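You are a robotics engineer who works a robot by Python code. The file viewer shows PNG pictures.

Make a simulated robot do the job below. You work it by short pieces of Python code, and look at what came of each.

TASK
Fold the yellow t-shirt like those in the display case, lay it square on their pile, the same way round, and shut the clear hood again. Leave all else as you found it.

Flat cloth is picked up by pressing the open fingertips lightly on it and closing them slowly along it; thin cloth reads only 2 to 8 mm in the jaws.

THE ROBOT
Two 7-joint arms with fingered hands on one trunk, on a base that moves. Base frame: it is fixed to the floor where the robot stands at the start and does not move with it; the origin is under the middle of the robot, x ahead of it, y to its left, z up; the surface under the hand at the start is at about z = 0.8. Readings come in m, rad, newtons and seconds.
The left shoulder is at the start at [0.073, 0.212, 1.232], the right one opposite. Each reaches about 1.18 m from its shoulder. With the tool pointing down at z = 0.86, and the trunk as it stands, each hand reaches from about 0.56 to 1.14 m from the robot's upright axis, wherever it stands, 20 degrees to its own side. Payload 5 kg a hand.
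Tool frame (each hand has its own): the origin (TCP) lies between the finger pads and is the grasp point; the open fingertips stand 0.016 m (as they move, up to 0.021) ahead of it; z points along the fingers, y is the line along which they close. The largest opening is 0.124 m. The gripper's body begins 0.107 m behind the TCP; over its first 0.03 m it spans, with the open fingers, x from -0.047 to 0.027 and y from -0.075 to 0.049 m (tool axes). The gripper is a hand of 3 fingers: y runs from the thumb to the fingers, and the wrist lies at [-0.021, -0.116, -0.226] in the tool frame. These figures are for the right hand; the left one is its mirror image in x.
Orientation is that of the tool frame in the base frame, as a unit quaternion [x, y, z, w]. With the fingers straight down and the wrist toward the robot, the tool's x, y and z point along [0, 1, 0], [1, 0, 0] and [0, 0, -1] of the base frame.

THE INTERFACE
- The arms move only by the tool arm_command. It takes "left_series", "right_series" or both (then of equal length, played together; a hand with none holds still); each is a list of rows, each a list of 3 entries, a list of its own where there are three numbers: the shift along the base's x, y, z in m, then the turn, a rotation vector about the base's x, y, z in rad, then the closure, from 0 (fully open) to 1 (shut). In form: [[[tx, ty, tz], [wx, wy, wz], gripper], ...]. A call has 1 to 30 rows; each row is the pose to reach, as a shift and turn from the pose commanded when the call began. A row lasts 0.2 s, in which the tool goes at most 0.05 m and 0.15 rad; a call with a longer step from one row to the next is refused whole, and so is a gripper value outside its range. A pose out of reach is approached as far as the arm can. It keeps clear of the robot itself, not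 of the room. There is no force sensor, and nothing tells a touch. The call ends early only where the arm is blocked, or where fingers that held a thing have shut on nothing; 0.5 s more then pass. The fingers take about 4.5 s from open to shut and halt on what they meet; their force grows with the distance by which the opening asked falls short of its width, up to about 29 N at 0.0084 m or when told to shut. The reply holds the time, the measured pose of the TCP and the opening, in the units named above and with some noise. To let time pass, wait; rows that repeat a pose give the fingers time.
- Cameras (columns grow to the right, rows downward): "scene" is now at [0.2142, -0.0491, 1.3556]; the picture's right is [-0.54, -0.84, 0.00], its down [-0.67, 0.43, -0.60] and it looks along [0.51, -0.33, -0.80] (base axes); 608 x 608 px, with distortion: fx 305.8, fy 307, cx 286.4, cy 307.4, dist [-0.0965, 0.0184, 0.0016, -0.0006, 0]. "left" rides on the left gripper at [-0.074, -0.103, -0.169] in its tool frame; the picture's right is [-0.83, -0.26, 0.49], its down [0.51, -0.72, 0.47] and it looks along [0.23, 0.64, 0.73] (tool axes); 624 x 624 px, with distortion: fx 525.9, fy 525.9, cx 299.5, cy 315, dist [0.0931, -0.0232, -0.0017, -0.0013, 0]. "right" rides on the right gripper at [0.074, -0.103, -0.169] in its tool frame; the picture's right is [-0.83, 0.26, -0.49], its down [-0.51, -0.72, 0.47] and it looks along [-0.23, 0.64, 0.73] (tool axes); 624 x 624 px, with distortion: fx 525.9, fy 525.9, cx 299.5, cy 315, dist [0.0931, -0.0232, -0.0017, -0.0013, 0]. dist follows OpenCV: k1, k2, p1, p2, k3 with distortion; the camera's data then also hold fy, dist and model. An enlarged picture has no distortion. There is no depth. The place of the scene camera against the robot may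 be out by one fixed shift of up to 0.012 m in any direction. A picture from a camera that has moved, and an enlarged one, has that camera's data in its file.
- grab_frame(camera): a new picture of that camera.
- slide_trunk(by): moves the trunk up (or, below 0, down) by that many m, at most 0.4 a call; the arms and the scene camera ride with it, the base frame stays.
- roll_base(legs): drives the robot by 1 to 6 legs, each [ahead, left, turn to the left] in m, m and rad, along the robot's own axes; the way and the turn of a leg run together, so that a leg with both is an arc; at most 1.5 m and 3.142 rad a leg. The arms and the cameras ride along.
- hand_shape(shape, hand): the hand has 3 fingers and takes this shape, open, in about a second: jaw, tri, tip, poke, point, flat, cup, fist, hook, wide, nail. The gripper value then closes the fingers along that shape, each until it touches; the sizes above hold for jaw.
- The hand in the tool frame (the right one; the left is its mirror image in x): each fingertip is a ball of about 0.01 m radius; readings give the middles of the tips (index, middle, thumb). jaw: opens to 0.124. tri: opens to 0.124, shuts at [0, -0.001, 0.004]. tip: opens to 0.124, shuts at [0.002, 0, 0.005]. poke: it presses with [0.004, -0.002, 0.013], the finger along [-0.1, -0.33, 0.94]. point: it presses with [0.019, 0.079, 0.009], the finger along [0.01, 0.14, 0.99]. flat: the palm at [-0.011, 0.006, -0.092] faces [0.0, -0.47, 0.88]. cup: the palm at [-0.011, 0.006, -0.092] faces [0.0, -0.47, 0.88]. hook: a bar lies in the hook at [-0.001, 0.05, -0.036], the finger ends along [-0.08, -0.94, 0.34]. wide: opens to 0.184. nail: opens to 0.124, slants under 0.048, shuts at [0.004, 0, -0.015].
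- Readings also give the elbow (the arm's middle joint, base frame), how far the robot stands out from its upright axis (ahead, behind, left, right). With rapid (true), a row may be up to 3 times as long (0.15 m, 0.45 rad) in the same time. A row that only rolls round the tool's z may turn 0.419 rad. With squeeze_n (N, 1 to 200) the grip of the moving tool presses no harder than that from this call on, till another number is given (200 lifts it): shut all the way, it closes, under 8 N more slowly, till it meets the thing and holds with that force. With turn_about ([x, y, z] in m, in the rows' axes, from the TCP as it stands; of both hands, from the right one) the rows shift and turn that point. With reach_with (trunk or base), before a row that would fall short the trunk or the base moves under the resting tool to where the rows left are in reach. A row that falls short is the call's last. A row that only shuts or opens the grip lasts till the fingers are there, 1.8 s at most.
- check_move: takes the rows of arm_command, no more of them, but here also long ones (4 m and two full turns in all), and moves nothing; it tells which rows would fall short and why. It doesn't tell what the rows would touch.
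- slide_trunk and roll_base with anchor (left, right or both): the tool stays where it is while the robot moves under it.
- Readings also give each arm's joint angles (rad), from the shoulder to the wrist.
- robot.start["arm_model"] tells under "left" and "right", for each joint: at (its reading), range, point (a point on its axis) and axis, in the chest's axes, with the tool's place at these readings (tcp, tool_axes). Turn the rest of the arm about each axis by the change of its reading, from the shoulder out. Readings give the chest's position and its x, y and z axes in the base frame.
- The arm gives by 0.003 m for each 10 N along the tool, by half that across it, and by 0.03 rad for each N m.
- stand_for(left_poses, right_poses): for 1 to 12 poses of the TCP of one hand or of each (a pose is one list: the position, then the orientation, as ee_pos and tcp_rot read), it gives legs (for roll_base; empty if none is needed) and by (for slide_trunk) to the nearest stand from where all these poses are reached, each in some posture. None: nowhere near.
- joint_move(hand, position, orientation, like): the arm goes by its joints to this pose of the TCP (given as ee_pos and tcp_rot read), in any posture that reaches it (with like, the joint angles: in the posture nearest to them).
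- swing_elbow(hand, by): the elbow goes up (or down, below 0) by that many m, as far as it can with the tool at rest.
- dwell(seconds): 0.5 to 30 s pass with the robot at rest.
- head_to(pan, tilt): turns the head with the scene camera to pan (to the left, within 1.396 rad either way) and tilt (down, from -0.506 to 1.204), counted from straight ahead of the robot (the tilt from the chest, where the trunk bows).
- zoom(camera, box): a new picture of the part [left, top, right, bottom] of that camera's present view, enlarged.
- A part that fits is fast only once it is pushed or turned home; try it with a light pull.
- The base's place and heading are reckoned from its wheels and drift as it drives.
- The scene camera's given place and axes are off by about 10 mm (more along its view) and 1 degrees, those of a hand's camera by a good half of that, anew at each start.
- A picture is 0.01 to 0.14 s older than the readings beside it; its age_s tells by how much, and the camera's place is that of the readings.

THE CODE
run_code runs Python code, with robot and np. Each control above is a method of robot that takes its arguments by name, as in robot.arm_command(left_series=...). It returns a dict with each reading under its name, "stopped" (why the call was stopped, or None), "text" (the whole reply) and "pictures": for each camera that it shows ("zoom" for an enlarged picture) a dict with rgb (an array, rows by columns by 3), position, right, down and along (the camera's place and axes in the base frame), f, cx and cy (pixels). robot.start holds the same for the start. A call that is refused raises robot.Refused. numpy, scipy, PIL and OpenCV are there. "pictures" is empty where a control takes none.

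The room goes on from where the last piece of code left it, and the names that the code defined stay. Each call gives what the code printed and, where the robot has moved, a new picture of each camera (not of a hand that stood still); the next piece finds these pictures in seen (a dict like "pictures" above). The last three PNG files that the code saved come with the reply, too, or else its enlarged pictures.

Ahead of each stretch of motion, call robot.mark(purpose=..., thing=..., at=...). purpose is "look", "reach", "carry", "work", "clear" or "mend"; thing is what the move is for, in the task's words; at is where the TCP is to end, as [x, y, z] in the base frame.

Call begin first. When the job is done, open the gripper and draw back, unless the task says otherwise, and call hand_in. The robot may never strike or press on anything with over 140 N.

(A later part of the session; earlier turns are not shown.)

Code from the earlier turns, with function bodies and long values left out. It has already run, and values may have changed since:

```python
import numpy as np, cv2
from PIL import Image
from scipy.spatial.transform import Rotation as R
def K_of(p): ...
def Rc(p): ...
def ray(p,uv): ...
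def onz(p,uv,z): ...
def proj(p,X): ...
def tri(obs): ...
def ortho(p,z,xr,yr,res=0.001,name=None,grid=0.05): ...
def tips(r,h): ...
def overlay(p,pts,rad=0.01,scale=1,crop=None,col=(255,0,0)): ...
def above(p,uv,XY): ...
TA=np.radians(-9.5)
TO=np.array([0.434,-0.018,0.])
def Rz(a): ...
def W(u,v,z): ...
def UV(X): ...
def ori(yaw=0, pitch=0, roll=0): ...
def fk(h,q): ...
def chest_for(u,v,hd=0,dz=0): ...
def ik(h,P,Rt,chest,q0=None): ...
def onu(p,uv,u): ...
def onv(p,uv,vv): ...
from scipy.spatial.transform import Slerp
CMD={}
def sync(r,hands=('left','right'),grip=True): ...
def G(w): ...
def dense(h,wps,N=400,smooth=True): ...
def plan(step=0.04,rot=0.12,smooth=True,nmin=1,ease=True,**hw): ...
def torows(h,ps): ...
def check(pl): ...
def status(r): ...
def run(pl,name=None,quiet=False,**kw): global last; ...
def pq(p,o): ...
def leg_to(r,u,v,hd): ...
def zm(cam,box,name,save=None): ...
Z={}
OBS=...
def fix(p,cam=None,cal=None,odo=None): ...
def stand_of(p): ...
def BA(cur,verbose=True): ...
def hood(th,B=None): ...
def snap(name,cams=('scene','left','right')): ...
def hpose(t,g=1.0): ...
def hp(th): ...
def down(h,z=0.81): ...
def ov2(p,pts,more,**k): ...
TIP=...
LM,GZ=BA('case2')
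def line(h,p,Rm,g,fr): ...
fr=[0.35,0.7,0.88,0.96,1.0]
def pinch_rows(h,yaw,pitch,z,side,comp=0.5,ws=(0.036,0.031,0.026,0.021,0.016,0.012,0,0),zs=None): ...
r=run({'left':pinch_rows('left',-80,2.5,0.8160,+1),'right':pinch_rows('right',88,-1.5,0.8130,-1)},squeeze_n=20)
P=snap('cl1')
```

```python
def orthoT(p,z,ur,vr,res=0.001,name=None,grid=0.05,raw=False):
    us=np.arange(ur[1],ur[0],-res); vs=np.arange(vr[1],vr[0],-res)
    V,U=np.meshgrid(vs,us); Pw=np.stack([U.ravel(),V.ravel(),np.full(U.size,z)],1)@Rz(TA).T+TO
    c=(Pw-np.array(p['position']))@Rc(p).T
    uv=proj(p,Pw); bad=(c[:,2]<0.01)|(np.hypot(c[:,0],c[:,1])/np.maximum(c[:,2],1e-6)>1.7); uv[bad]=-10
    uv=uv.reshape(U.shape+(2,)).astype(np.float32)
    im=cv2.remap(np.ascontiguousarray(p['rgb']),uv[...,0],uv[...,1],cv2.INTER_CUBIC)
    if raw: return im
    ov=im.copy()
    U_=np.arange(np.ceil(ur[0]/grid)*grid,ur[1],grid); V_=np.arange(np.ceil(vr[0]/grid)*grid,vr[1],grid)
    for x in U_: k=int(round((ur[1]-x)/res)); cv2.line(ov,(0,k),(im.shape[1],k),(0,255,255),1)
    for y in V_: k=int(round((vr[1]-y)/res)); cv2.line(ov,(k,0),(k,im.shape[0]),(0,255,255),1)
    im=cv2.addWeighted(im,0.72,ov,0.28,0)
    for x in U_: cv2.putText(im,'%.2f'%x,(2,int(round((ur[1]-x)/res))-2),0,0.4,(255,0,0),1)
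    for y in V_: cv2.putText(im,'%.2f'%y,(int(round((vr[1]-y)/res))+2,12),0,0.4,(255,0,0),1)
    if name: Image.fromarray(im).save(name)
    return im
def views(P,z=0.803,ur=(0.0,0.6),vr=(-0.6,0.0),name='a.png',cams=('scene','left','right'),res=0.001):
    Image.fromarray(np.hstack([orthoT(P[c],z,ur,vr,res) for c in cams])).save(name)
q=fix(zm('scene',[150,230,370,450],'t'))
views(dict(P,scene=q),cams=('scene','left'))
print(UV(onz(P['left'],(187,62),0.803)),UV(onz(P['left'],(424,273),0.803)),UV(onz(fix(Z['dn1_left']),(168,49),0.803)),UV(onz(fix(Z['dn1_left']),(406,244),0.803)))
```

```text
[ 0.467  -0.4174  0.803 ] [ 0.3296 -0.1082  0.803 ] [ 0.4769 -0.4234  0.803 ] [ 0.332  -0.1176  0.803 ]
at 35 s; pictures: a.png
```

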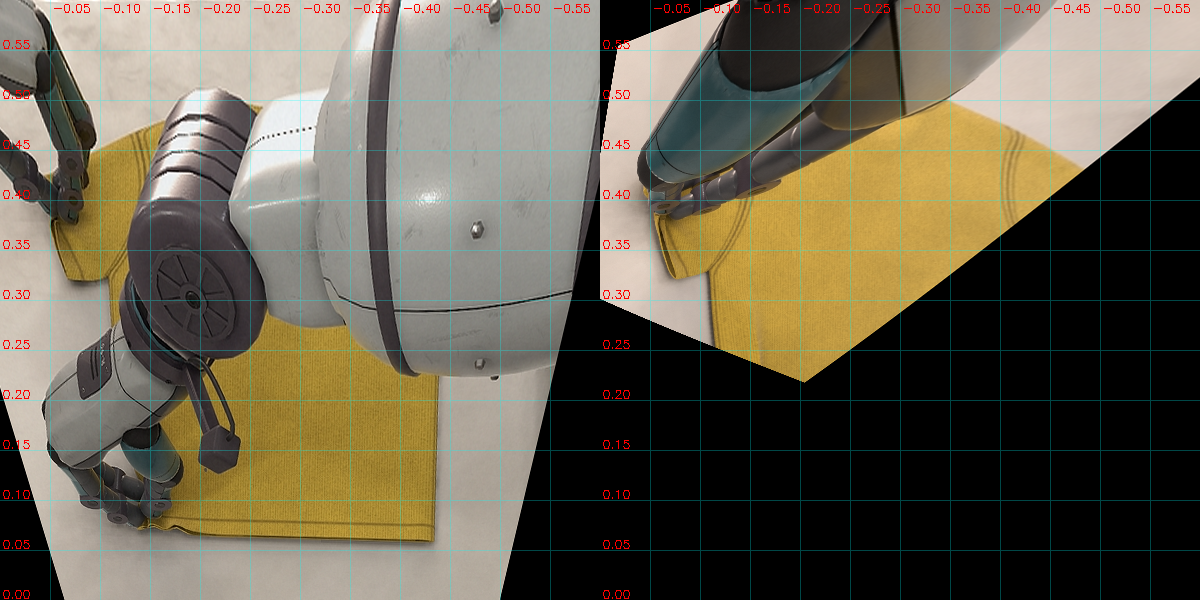

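```python
robot.mark(purpose='work',thing='fold the left side of the t-shirt',at=list(W(0.083,-0.225,0.83)))
wl=[(W(0.392,-0.072,0.845),ori(-82,-2),1),(W(0.391,-0.12,0.893),ori(-86,-8),1),(W(0.389,-0.19,0.925),ori(-90,-15),1)]
wr=[(W(0.084,-0.150,0.828),ori(88,3),1),(W(0.084,-0.163,0.843),ori(88,10),1),(W(0.083,-0.185,0.853),ori(88,18),1)]
pl=plan(step=0.022,rot=0.08,left=wl,right=wr); check(pl)
r=run(pl)
P=snap('apex1')
zm('scene',[150,260,310,420],'t','a.png');
```

```text
10 rows; every row is in reach
left fingertips at the last pose, as now bent (base frame): [[0.777, -0.276, 0.92], [0.801, -0.28, 0.92], [0.787, -0.266, 0.926]]
right fingertips at the last pose, as now bent (base frame): [[0.479, -0.2, 0.852], [0.502, -0.206, 0.854], [0.483, -0.219, 0.851]]
left uvz [ 0.3893 -0.1893  0.926 ] err [0.0003 0.0007 0.001 ] ang 0.002 w 0.0032 q [1.819, 0.803, -1.297, 1.288, 1.681, -1.374, -0.89] elb [0.05 0.12 1.16]
right uvz [ 0.0826 -0.1853  0.853 ] err [-0.0004 -0.0003  0.    ] ang 0.003 w 0.004 q [1.815, 0.386, -1.724, 1.831, 1.785, -0.513, -0.613] elb [-0.07 -0.76  1.12]
t 37.9 stopped None base [-0.0948, -0.2276, -0.41] chest [-0.0448, -0.2479, 1.2417]
at 38 s; pictures: scene, right, left, a.png
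```

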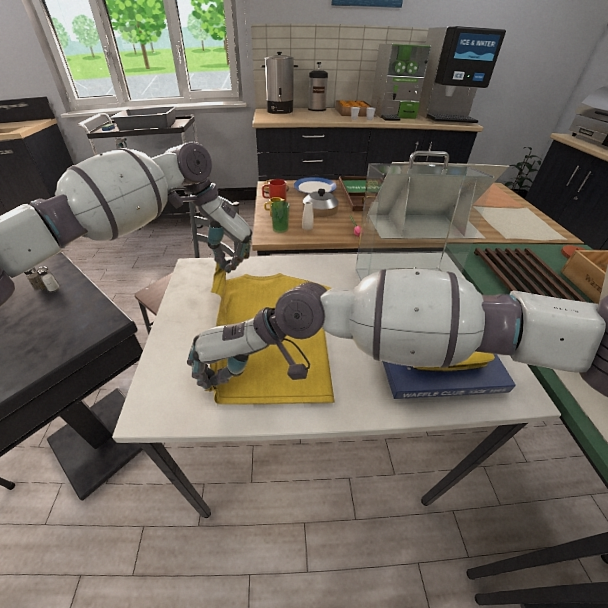

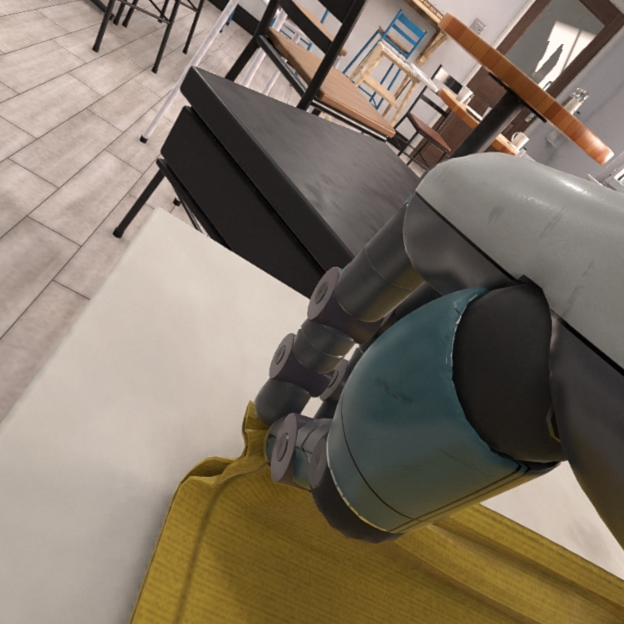

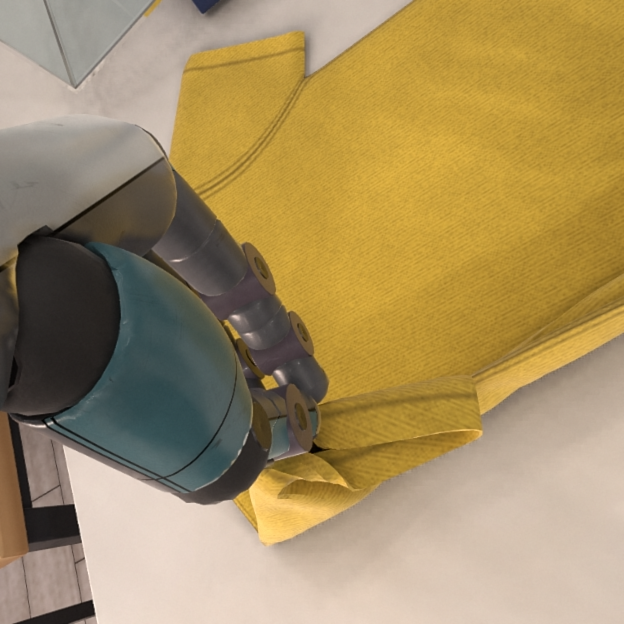

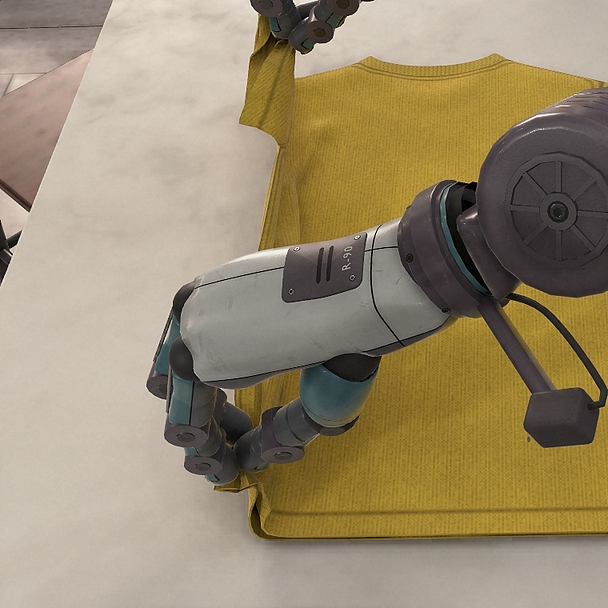

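```python
wl=[(W(0.388,-0.25,0.897),ori(-93,-20),1),(W(0.387,-0.295,0.857),ori(-96,-25),1),(W(0.386,-0.315,0.836),ori(-98,-28),1)]
wr=[(W(0.083,-0.205,0.848),ori(88,25),1),(W(0.082,-0.222,0.837),ori(88,30),1),(W(0.082,-0.230,0.828),ori(88,33),1)]
pl=plan(step=0.022,rot=0.08,left=wl,right=wr); check(pl)
r=run(pl)
P=snap('end1')
q=fix(zm('scene',[170,260,330,420],'t','a.png'))
views(dict(P,scene=q),z=0.806,cams=('scene','left'),name='b.png')
```

```text
9 rows; every row is in reach
left fingertips at the last pose, as now bent (base frame): [[0.753, -0.396, 0.828], [0.777, -0.402, 0.83], [0.764, -0.39, 0.837]]
right fingertips at the last pose, as now bent (base frame): [[0.47, -0.245, 0.829], [0.493, -0.253, 0.83], [0.476, -0.261, 0.826]]
left uvz [ 0.3861 -0.3148  0.8365] err [0.0001 0.0002 0.0005] ang 0.004 w 0.0032 q [1.808, 0.508, -1.433, 1.129, 1.492, -1.393, -0.866] elb [ 0.09 -0.01  1.13]
right uvz [ 0.0816 -0.2308  0.8273] err [-0.0004 -0.0008 -0.0007] ang 0.003 w 0.004 q [1.487, 0.527, -1.466, 1.792, 2.08, -0.578, -1.143] elb [-0.16 -0.81  1.  ]
t 41.0 stopped None base [-0.0948, -0.2276, -0.41] chest [-0.0448, -0.2479, 1.242]
at 41 s; pictures: scene, right, left, a.png, b.png
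```

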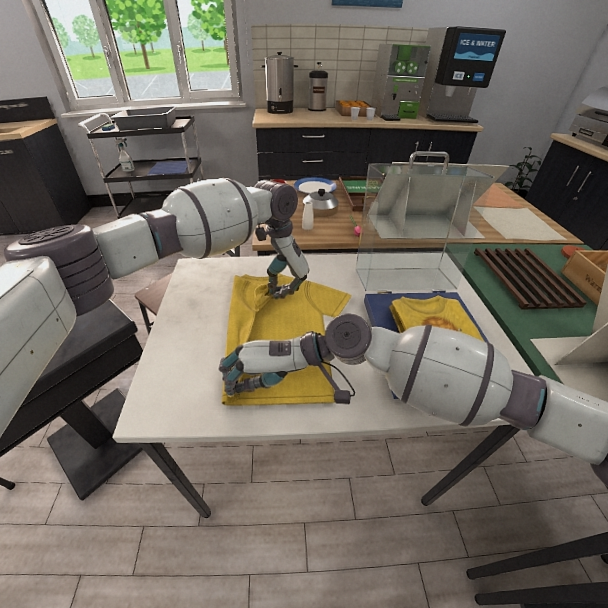

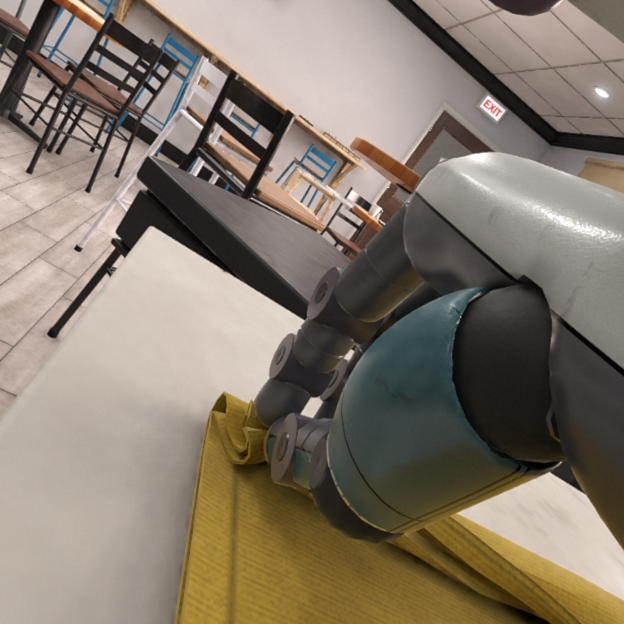

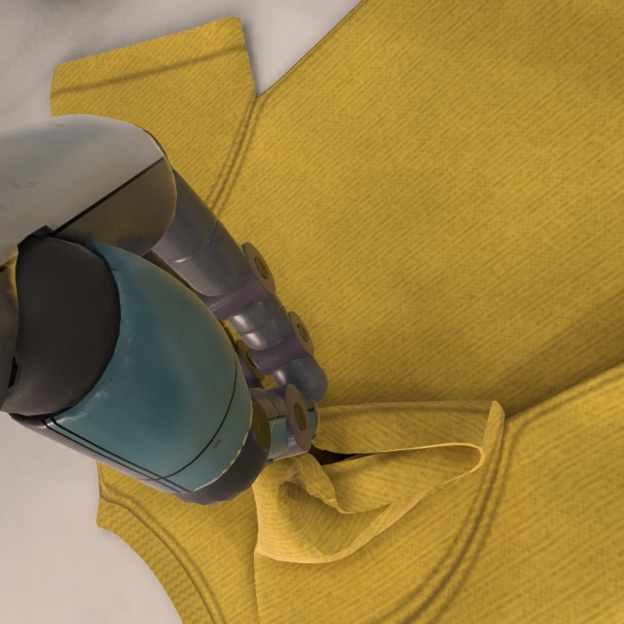

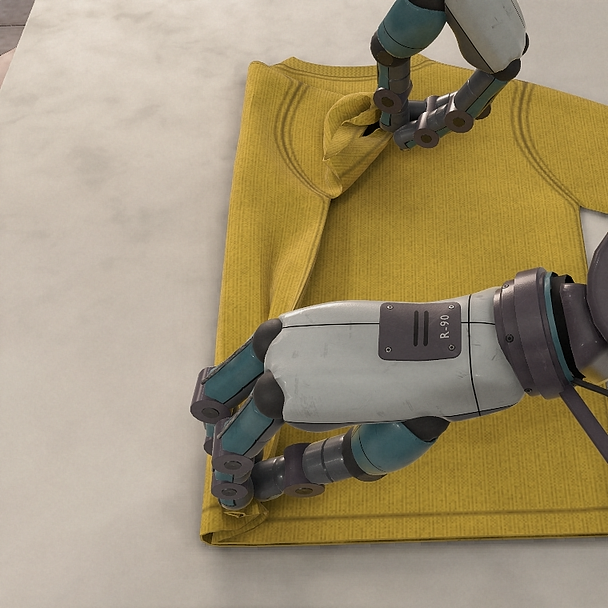

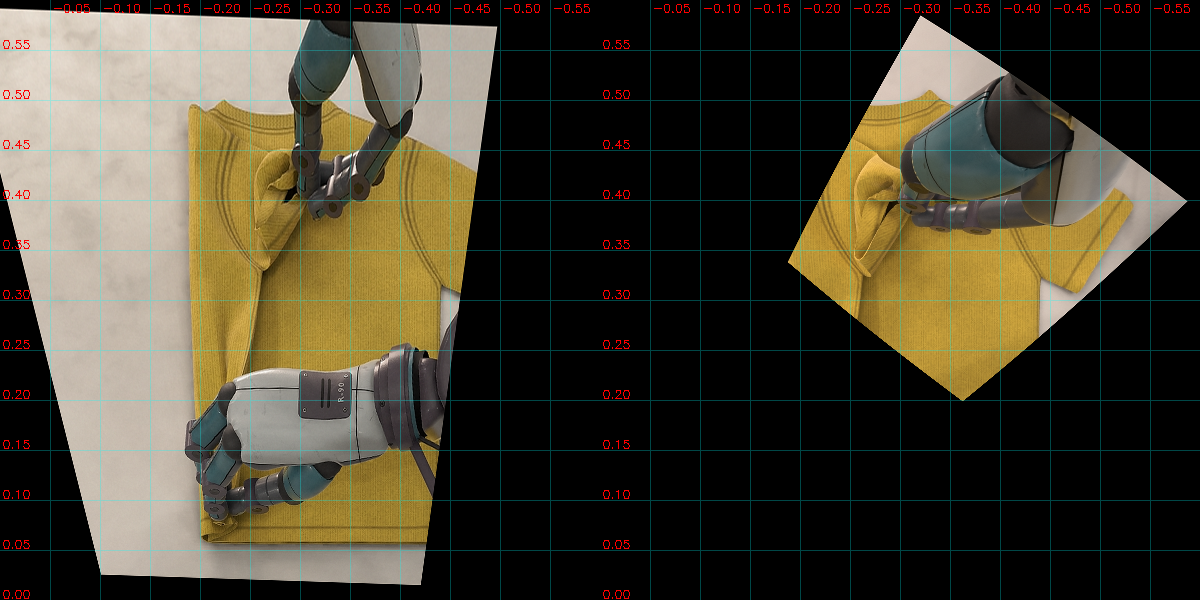

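```python
robot.mark(purpose='clear',thing='left side of the yellow t-shirt',at=list(W(0.085,-0.30,0.88)))
L=[(W(0.386,-0.319,0.838),ori(-98,-27),G(0.014)),(W(0.386,-0.325,0.841),ori(-98,-24),G(0.022)),(W(0.386,-0.332,0.845),ori(-98,-21),G(0.03)),(W(0.386,-0.345,0.851),ori(-97,-17),G(0.036)),(W(0.386,-0.365,0.862),ori(-96,-12),G(0.04)),(W(0.387,-0.39,0.878),ori(-94,-7),G(0.04)),(W(0.388,-0.41,0.89),ori(-92,-3),G(0.04))]
Rr=[(W(0.082,-0.233,0.830),ori(88,31),G(0.014)),(W(0.082,-0.238,0.833),ori(88,28),G(0.022)),(W(0.082,-0.245,0.837),ori(88,25),G(0.03)),(W(0.082,-0.256,0.843),ori(88,20),G(0.036)),(W(0.082,-0.275,0.854),ori(88,15),G(0.04)),(W(0.082,-0.295,0.87),ori(88,10),G(0.04)),(W(0.082,-0.31,0.88),ori(88,6),G(0.04))]
r=run({'left':L,'right':Rr})
P=snap('rel1')
q=fix(zm('scene',[190,260,350,420],'t','a.png'))
views(dict(P,scene=q),z=0.806,cams=('scene','right'),name='b.png')
```

```text
left uvz [ 0.3883 -0.4097  0.89  ] err [0.0003 0.0003 0.    ] ang 0.005 w 0.0382 q [1.745, 0.51, -1.234, 1.141, 1.686, -1.211, -0.852] elb [ 0.09 -0.01  1.11]
right uvz [ 0.0819 -0.3105  0.8792] err [-0.0001 -0.0005 -0.0008] ang 0.007 w 0.0377 q [1.939, 0.552, -1.742, 1.923, 1.789, -0.712, -0.59] elb [-0.11 -0.83  1.18]
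t 43.7 stopped None base [-0.0948, -0.2276, -0.41] chest [-0.0448, -0.248, 1.2418]
at 44 s; pictures: scene, right, left, a.png, b.png
```

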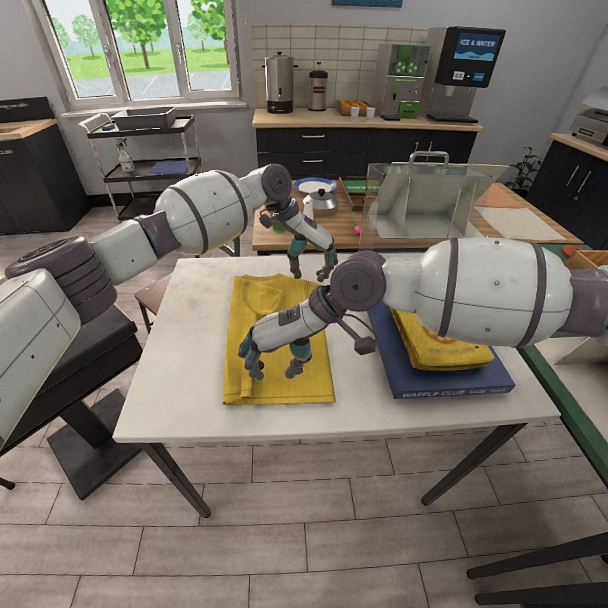

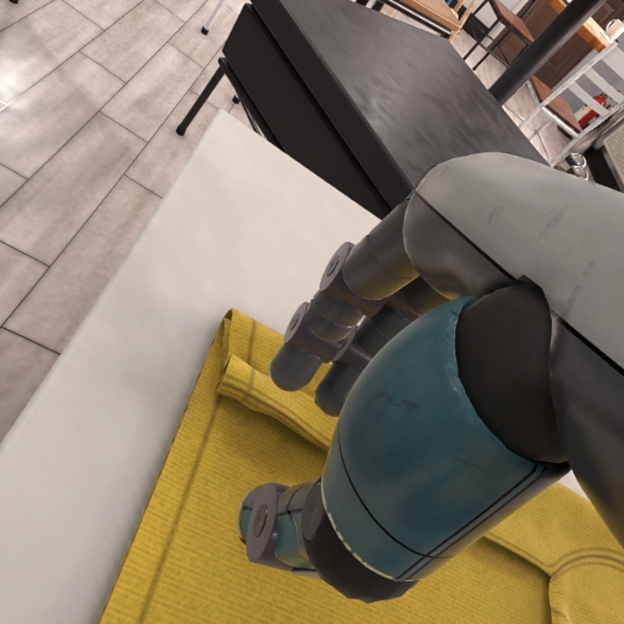

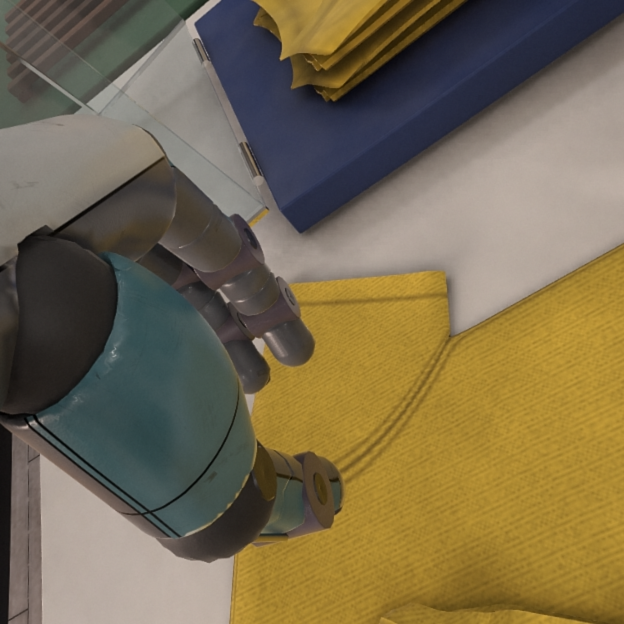

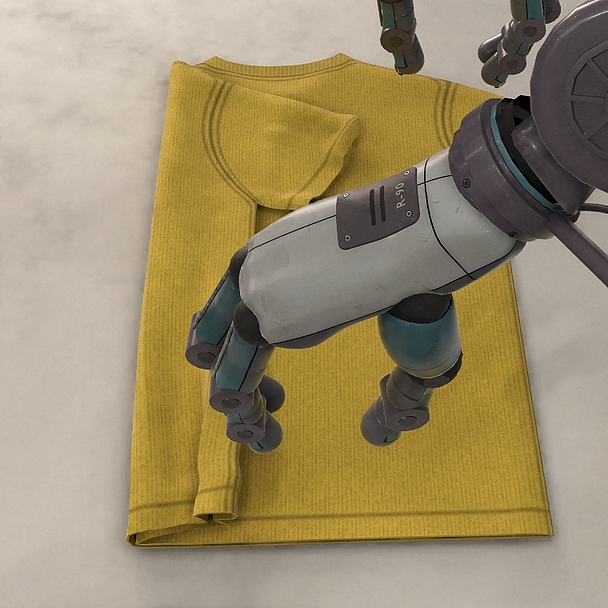

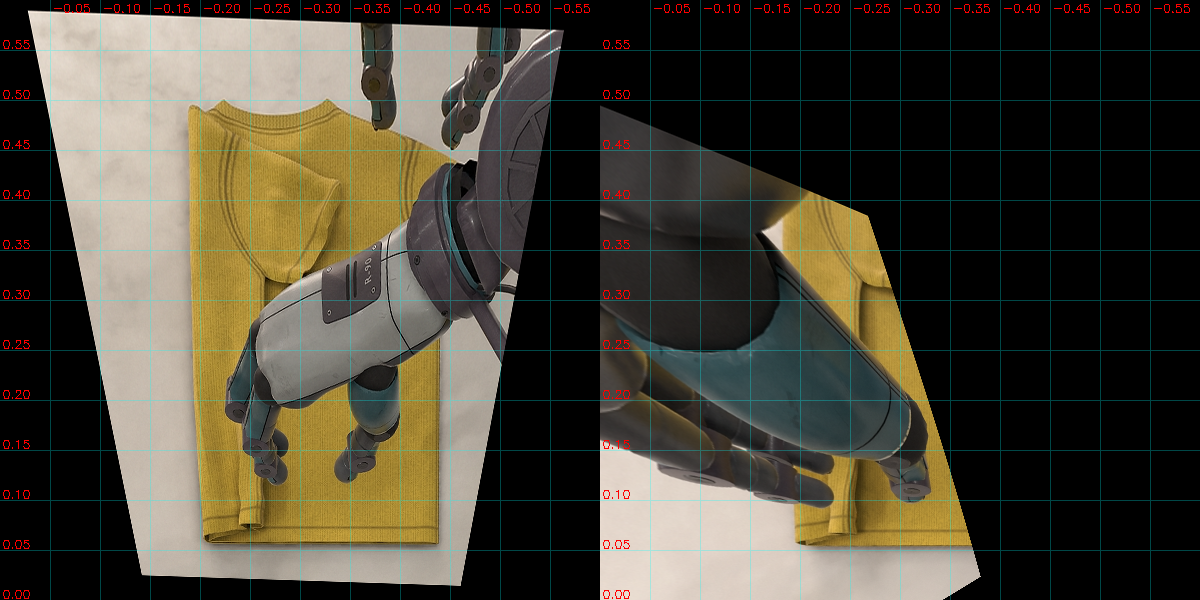

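```python
pl_=P['left']
for n,uv in dict(cuffRl=(444,270),pitR=(451,336),cuffedge=(297,284),baseBL=(302,233),hoodcorner=(267,209)).items(): print(n,UV(onz(pl_,uv,0.803 if n not in('baseBL','hoodcorner') else 0.799 if n=='baseBL' else 0.833)))
e1=fix(Z['end1_left'])
for n,uv in dict(cuffRl=(239,16),pitR=(257,96),cuffRt=(56,65)).items(): print(n,UV(onz(e1,uv,0.803)))
h=fix(Z['hz2']); t=UV(Z['hz2']['r']['left_ee_pos'])
Rl=R.from_quat(Z['hz2']['r']['left_tcp_rot']).as_matrix(); pl0=np.array(Z['hz2']['r']['left_ee_pos'])
def ontool(p,uv,pos,Rm,x):
    v=ray(p,uv)@Rm; o=(p['position']-pos)@Rm; return o+v*(x-o[0])/v[0]
for uv,x in [((406,265),-0.012),((438,235),0.012),((357,150),-0.009),((367,108),0.016),((362,337),-0.008),((243,341),0),((110,150),0),((120,245),0)]: print(uv,ontool(h,uv,pl0,Rl,x))
h=fix(Z['hz1']); Rl=R.from_quat(Z['hz1']['r']['right_tcp_rot']).as_matrix(); pl0=np.array(Z['hz1']['r']['right_ee_pos'])
for uv,x in [((242,228),0.02),((228,140),0.009),((238,80),-0.016),((342,259),0.009),((518,160),0),((582,130),0.074)]: print(uv,ontool(h,uv,pl0,Rl,x))
zm('right',[190,290,350,450],'t','a.png'); zm('left',[180,0,500,320],'pileside','b.png');
```

```text
cuffRl [ 0.3073 -0.4811  0.803 ]
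pitR [ 0.3231 -0.4441  0.803 ]
cuffedge [ 0.3877 -0.5313  0.803 ]
baseBL [ 0.3708 -0.5705  0.799 ]
hoodcorner [ 0.378  -0.5724  0.833 ]
cuffRl [ 0.3067 -0.479   0.803 ]
pitR [ 0.3228 -0.4426  0.803 ]
cuffRt [ 0.3953 -0.5364  0.803 ]
(406, 265) [-0.012   0.053  -0.0293]
(438, 235) [ 0.012   0.0668 -0.0266]
(357, 150) [-0.009   0.0449 -0.0908]
(367, 108) [ 0.016   0.0495 -0.0956]
(362, 337) [-0.008   0.0243  0.0117]
(243, 341) [-0.     -0.0302  0.0112]
(110, 150) [ 0.     -0.0556 -0.0991]
(120, 245) [ 0.     -0.0664 -0.0506]
(242, 228) [ 0.02    0.0513 -0.0456]
(228, 140) [ 0.009   0.0465 -0.0918]
(238, 80) [-0.016   0.0482 -0.0997]
(342, 259) [ 0.009  0.022 -0.005]
(518, 160) [ 0.     -0.0659 -0.0669]
(582, 130) [ 0.074  -0.1181 -0.182 ]
at 44 s; pictures: a.png, b.png
```

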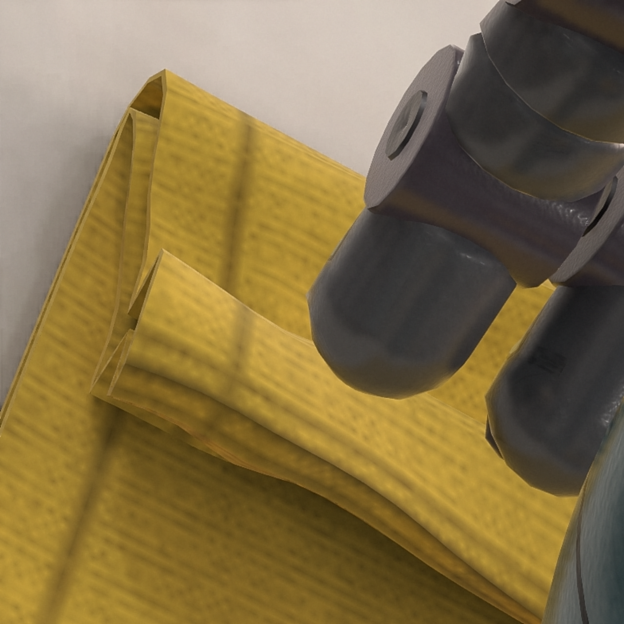

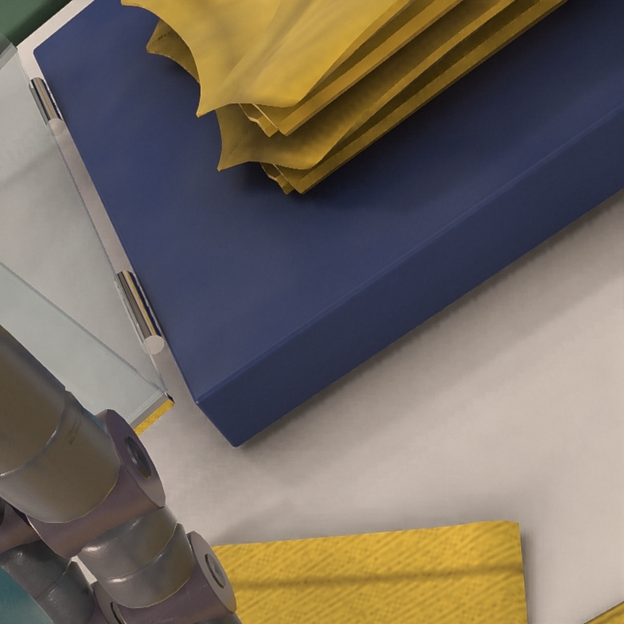

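```python
robot.mark(purpose='reach',thing='right side of the yellow t-shirt',at=list(W(0.074,-0.423,0.815)))
wl=[(W(0.372,-0.465,0.885),ori(-100,-1),G(0.034)),(W(0.362,-0.493,0.848),ori(-106,0),G(0.032))]
wr=[(W(0.077,-0.385,0.875),ori(88,3),G(0.03)),(W(0.074,-0.423,0.843),ori(88,1),G(0.025))]
pl=plan(step=0.03,rot=0.1,left=wl,right=wr); check(pl)
r=run(pl)
P=snap('hov2')
Image.fromarray(np.hstack([ov2(P['left'],[],down('left',0.812)),ov2(P['right'],[],down('right',0.809))])).save('a.png')
q=fix(zm('scene',[290,230,410,350],'t','b.png'))
print(UV(tips(r,'left')),UV(tips(r,'right')))
```

```text
6 rows; every row is in reach
left fingertips at the last pose, as now bent (base frame): [[0.69, -0.588, 0.843], [0.712, -0.597, 0.843], [0.724, -0.537, 0.844]]
right fingertips at the last pose, as now bent (base frame): [[0.435, -0.417, 0.838], [0.458, -0.421, 0.838], [0.431, -0.478, 0.838]]
left uvz [ 0.3623 -0.4926  0.8481] err [0.0003 0.0004 0.0001] ang 0.003 w 0.0307 q [1.712, 0.346, -1.23, 0.986, 1.756, -1.246, -1.119] elb [ 0.09 -0.08  1.09]
right uvz [ 0.0741 -0.423   0.8427] err [ 0.0001  0.     -0.0003] ang 0.008 w 0.0257 q [1.92, 0.719, -1.77, 1.932, 1.82, -0.792, -0.761] elb [-0.17 -0.89  1.17]
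t 45.3 stopped None base [-0.0948, -0.2275, -0.408] chest [-0.0447, -0.2478, 1.2418]
[[ 0.3478 -0.5154  0.8428]
 [ 0.3702 -0.5223  0.8436]
 [ 0.3701 -0.4672  0.843 ]] [[ 0.0677 -0.4027  0.8393]
 [ 0.0905 -0.4016  0.8391]
 [ 0.0724 -0.4417  0.8392]]
at 45 s; pictures: scene, right, left, a.png, b.png
```

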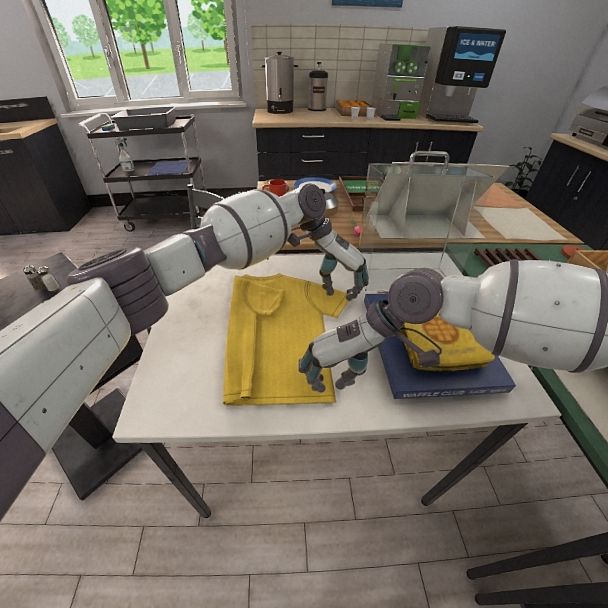

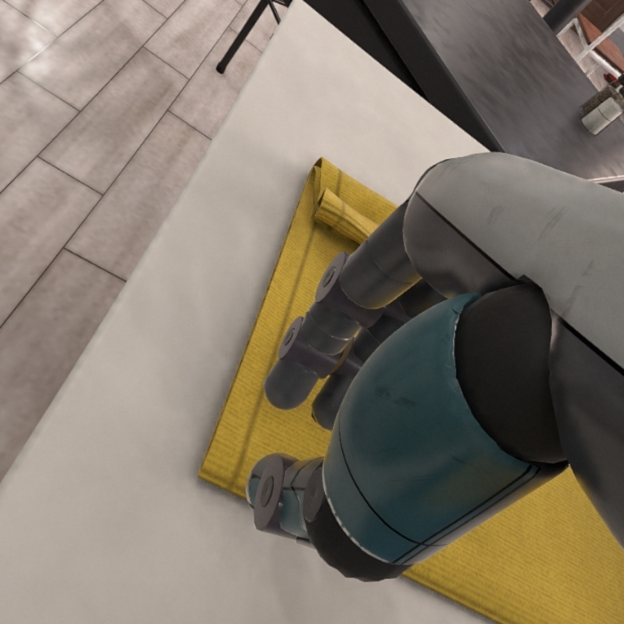

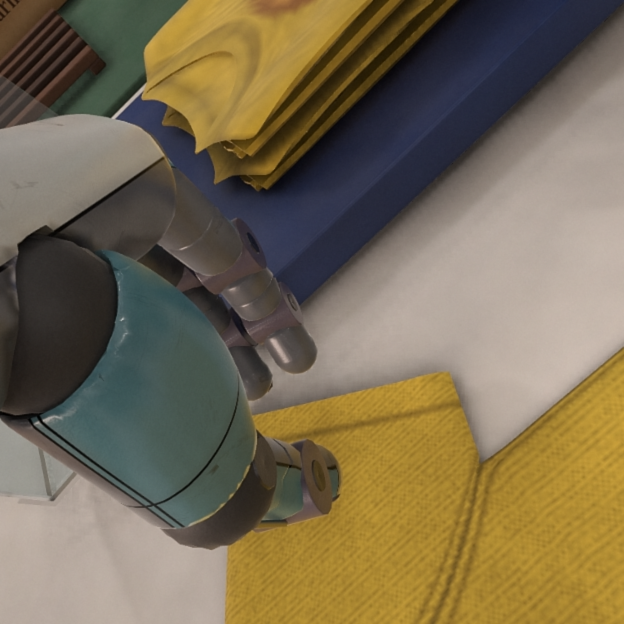

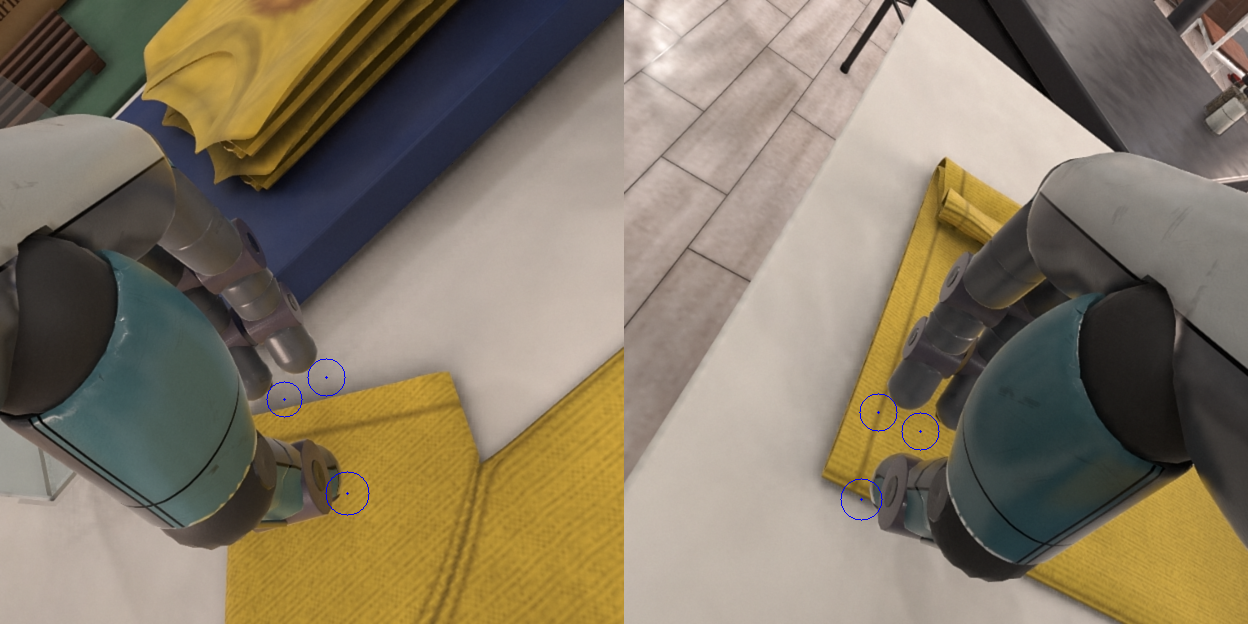

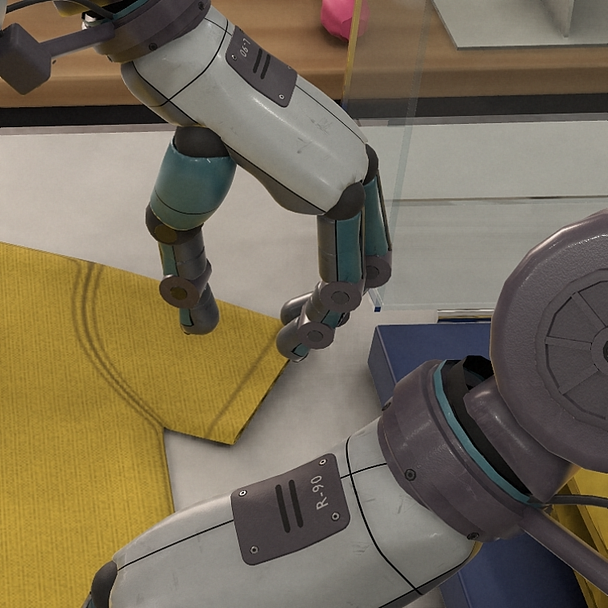

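```python
print([UV(onz(P['left'],uv,0.805)) for uv in [(450,372),(255,414),(481,461)]],[UV(onz(P['right'],uv,0.803)) for uv in [(199,476),(245,497),(500,624),(322,158)]])
fr=[0.4,0.75,0.92,1.0]
r=run({'left':line('left',W(0.359,-0.490,0.8165),ori(-106,-1.5),G(0.031),fr),'right':line('right',W(0.074,-0.423,0.8135),ori(88,2.5),G(0.025),fr)})
print(r['left_fingertips'],r['right_fingertips'])
P=snap('dn2')
zm('left',[200,300,420,520],'t','b.png');zm('right',[190,320,410,540],'t','c.png');
```

```text
[array([ 0.3062, -0.4792,  0.805 ]), array([ 0.3885, -0.5332,  0.805 ]), array([ 0.3223, -0.4445,  0.805 ])] [array([ 0.0557, -0.4374,  0.803 ]), array([ 0.0777, -0.4373,  0.803 ]), array([ 0.2231, -0.439 ,  0.803 ]), array([ 0.0605, -0.1853,  0.803 ])]
left uvz [ 0.3584 -0.4917  0.82  ] err [-0.0006 -0.0017  0.0035] ang 0.004 w 0.032 q [1.686, 0.333, -1.237, 0.969, 1.726, -1.232, -1.131] elb [ 0.09 -0.09  1.08]
right uvz [ 0.073  -0.4238  0.8156] err [-0.001  -0.0008  0.0021] ang 0.009 w 0.023 q [1.868, 0.717, -1.766, 1.906, 1.81, -0.77, -0.799] elb [-0.17 -0.89  1.15]
t 46.5 stopped None base [-0.0948, -0.2276, -0.41] chest [-0.0457, -0.2479, 1.2419]
[[-0.0076, 0.0249, 0.0051], [0.0162, 0.0248, 0.0042], [0.0004, -0.0273, 0.0041]] [[0.0078, 0.022, 0.0052], [-0.0145, 0.0221, 0.0045], [-0.0009, -0.0226, 0.0046]]
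at 47 s; pictures: scene, right, left, b.png, c.png
```

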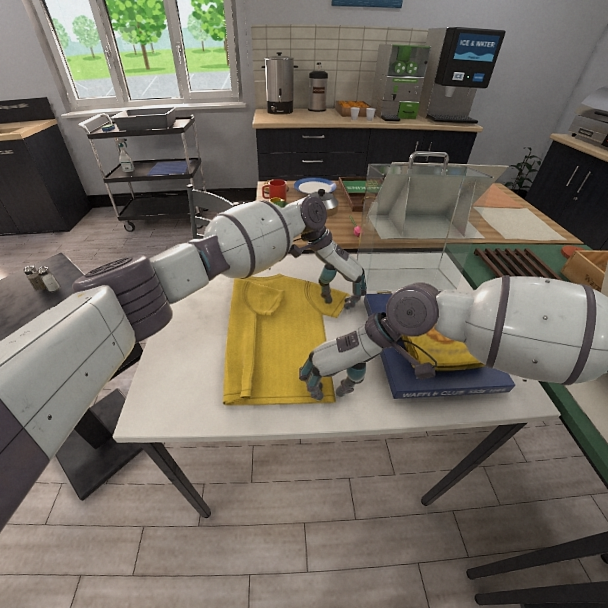

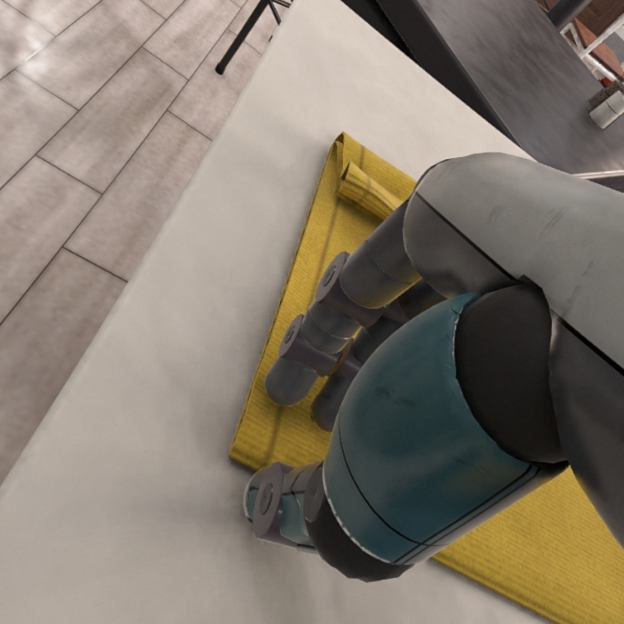

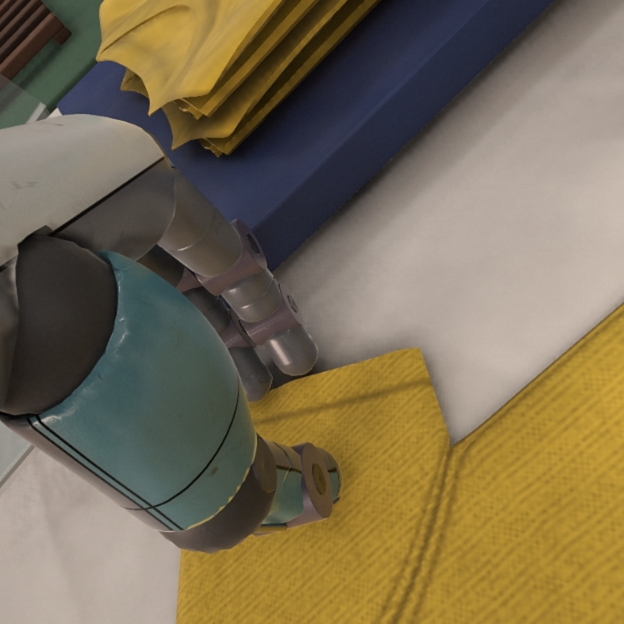

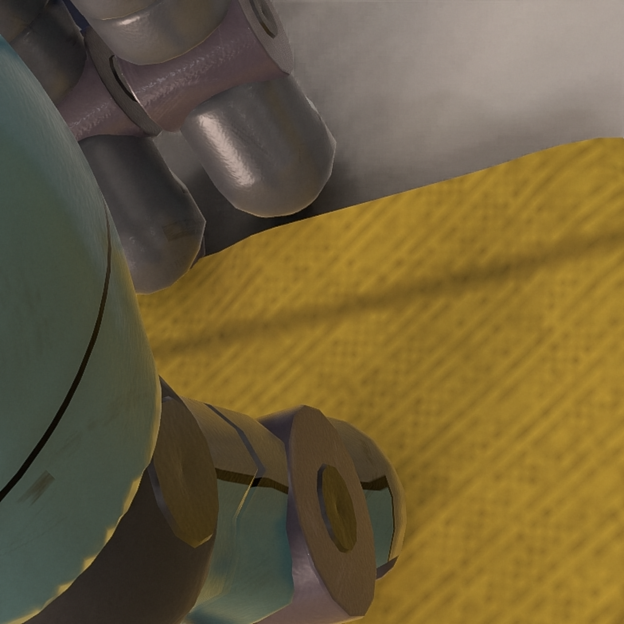

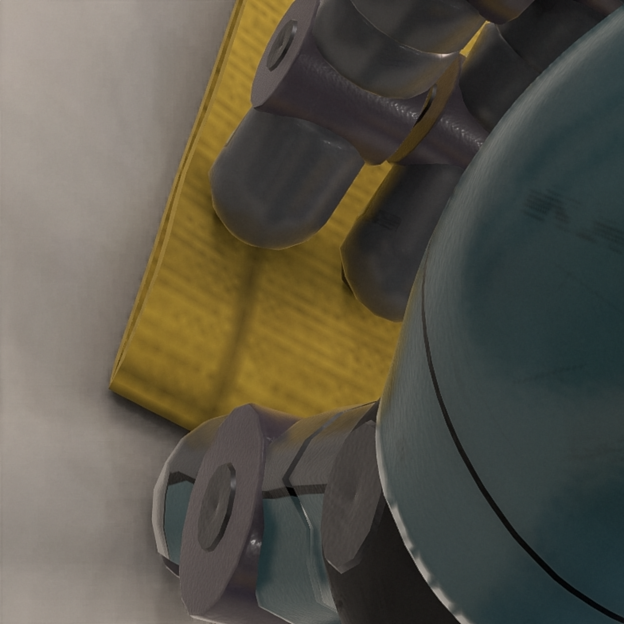

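```python
robot.mark(purpose='work',thing='fold the right side of the t-shirt',at=list(W(0.074,-0.33,0.835)))
r=run({'left':pinch_rows('left',-106,-1.0,0.8172,-1,comp=1.0,ws=(0.031,0.026,0.021,0.016,0.012,0,0)),
       'right':pinch_rows('right',88,2.0,0.8130,+1,comp=0.7,ws=(0.025,0.025,0.021,0.016,0.012,0,0))},squeeze_n=20)
print(r['left_fingertips'],r['right_fingertips'])
P=snap('cl2')
zm('left',[200,300,420,520],'t','b.png');zm('right',[190,320,410,540],'t','c.png');
q=fix(zm('scene',[210,260,370,420],'t'))
views(dict(P,scene=q),z=0.803,cams=('scene','right'),name='a.png')
```

```text
left uvz [ 0.3634 -0.4755  0.8175] err [ 0.0001 -0.0004  0.0003] ang 0.005 w 0.01 q [1.688, 0.36, -1.25, 0.977, 1.747, -1.23, -1.147] elb [ 0.09 -0.08  1.08]
right uvz [ 0.074  -0.4145  0.8134] err [-0.0003 -0.0002  0.0004] ang 0.008 w 0.009 q [1.88, 0.698, -1.787, 1.904, 1.808, -0.75, -0.785] elb [-0.17 -0.88  1.16]
t 48.4 stopped None base [-0.0948, -0.2276, -0.41] chest [-0.045, -0.2485, 1.2417]
[[-0.0081, 0.0099, 0.0023], [0.015, 0.0092, 0.002], [0.0004, -0.0023, -0.001]] [[0.0084, 0.01, 0.0026], [-0.0149, 0.0085, 0.0023], [0.0008, -0.0029, -0.0012]]
at 48 s; pictures: scene, right, left, b.png, c.png, a.png
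```

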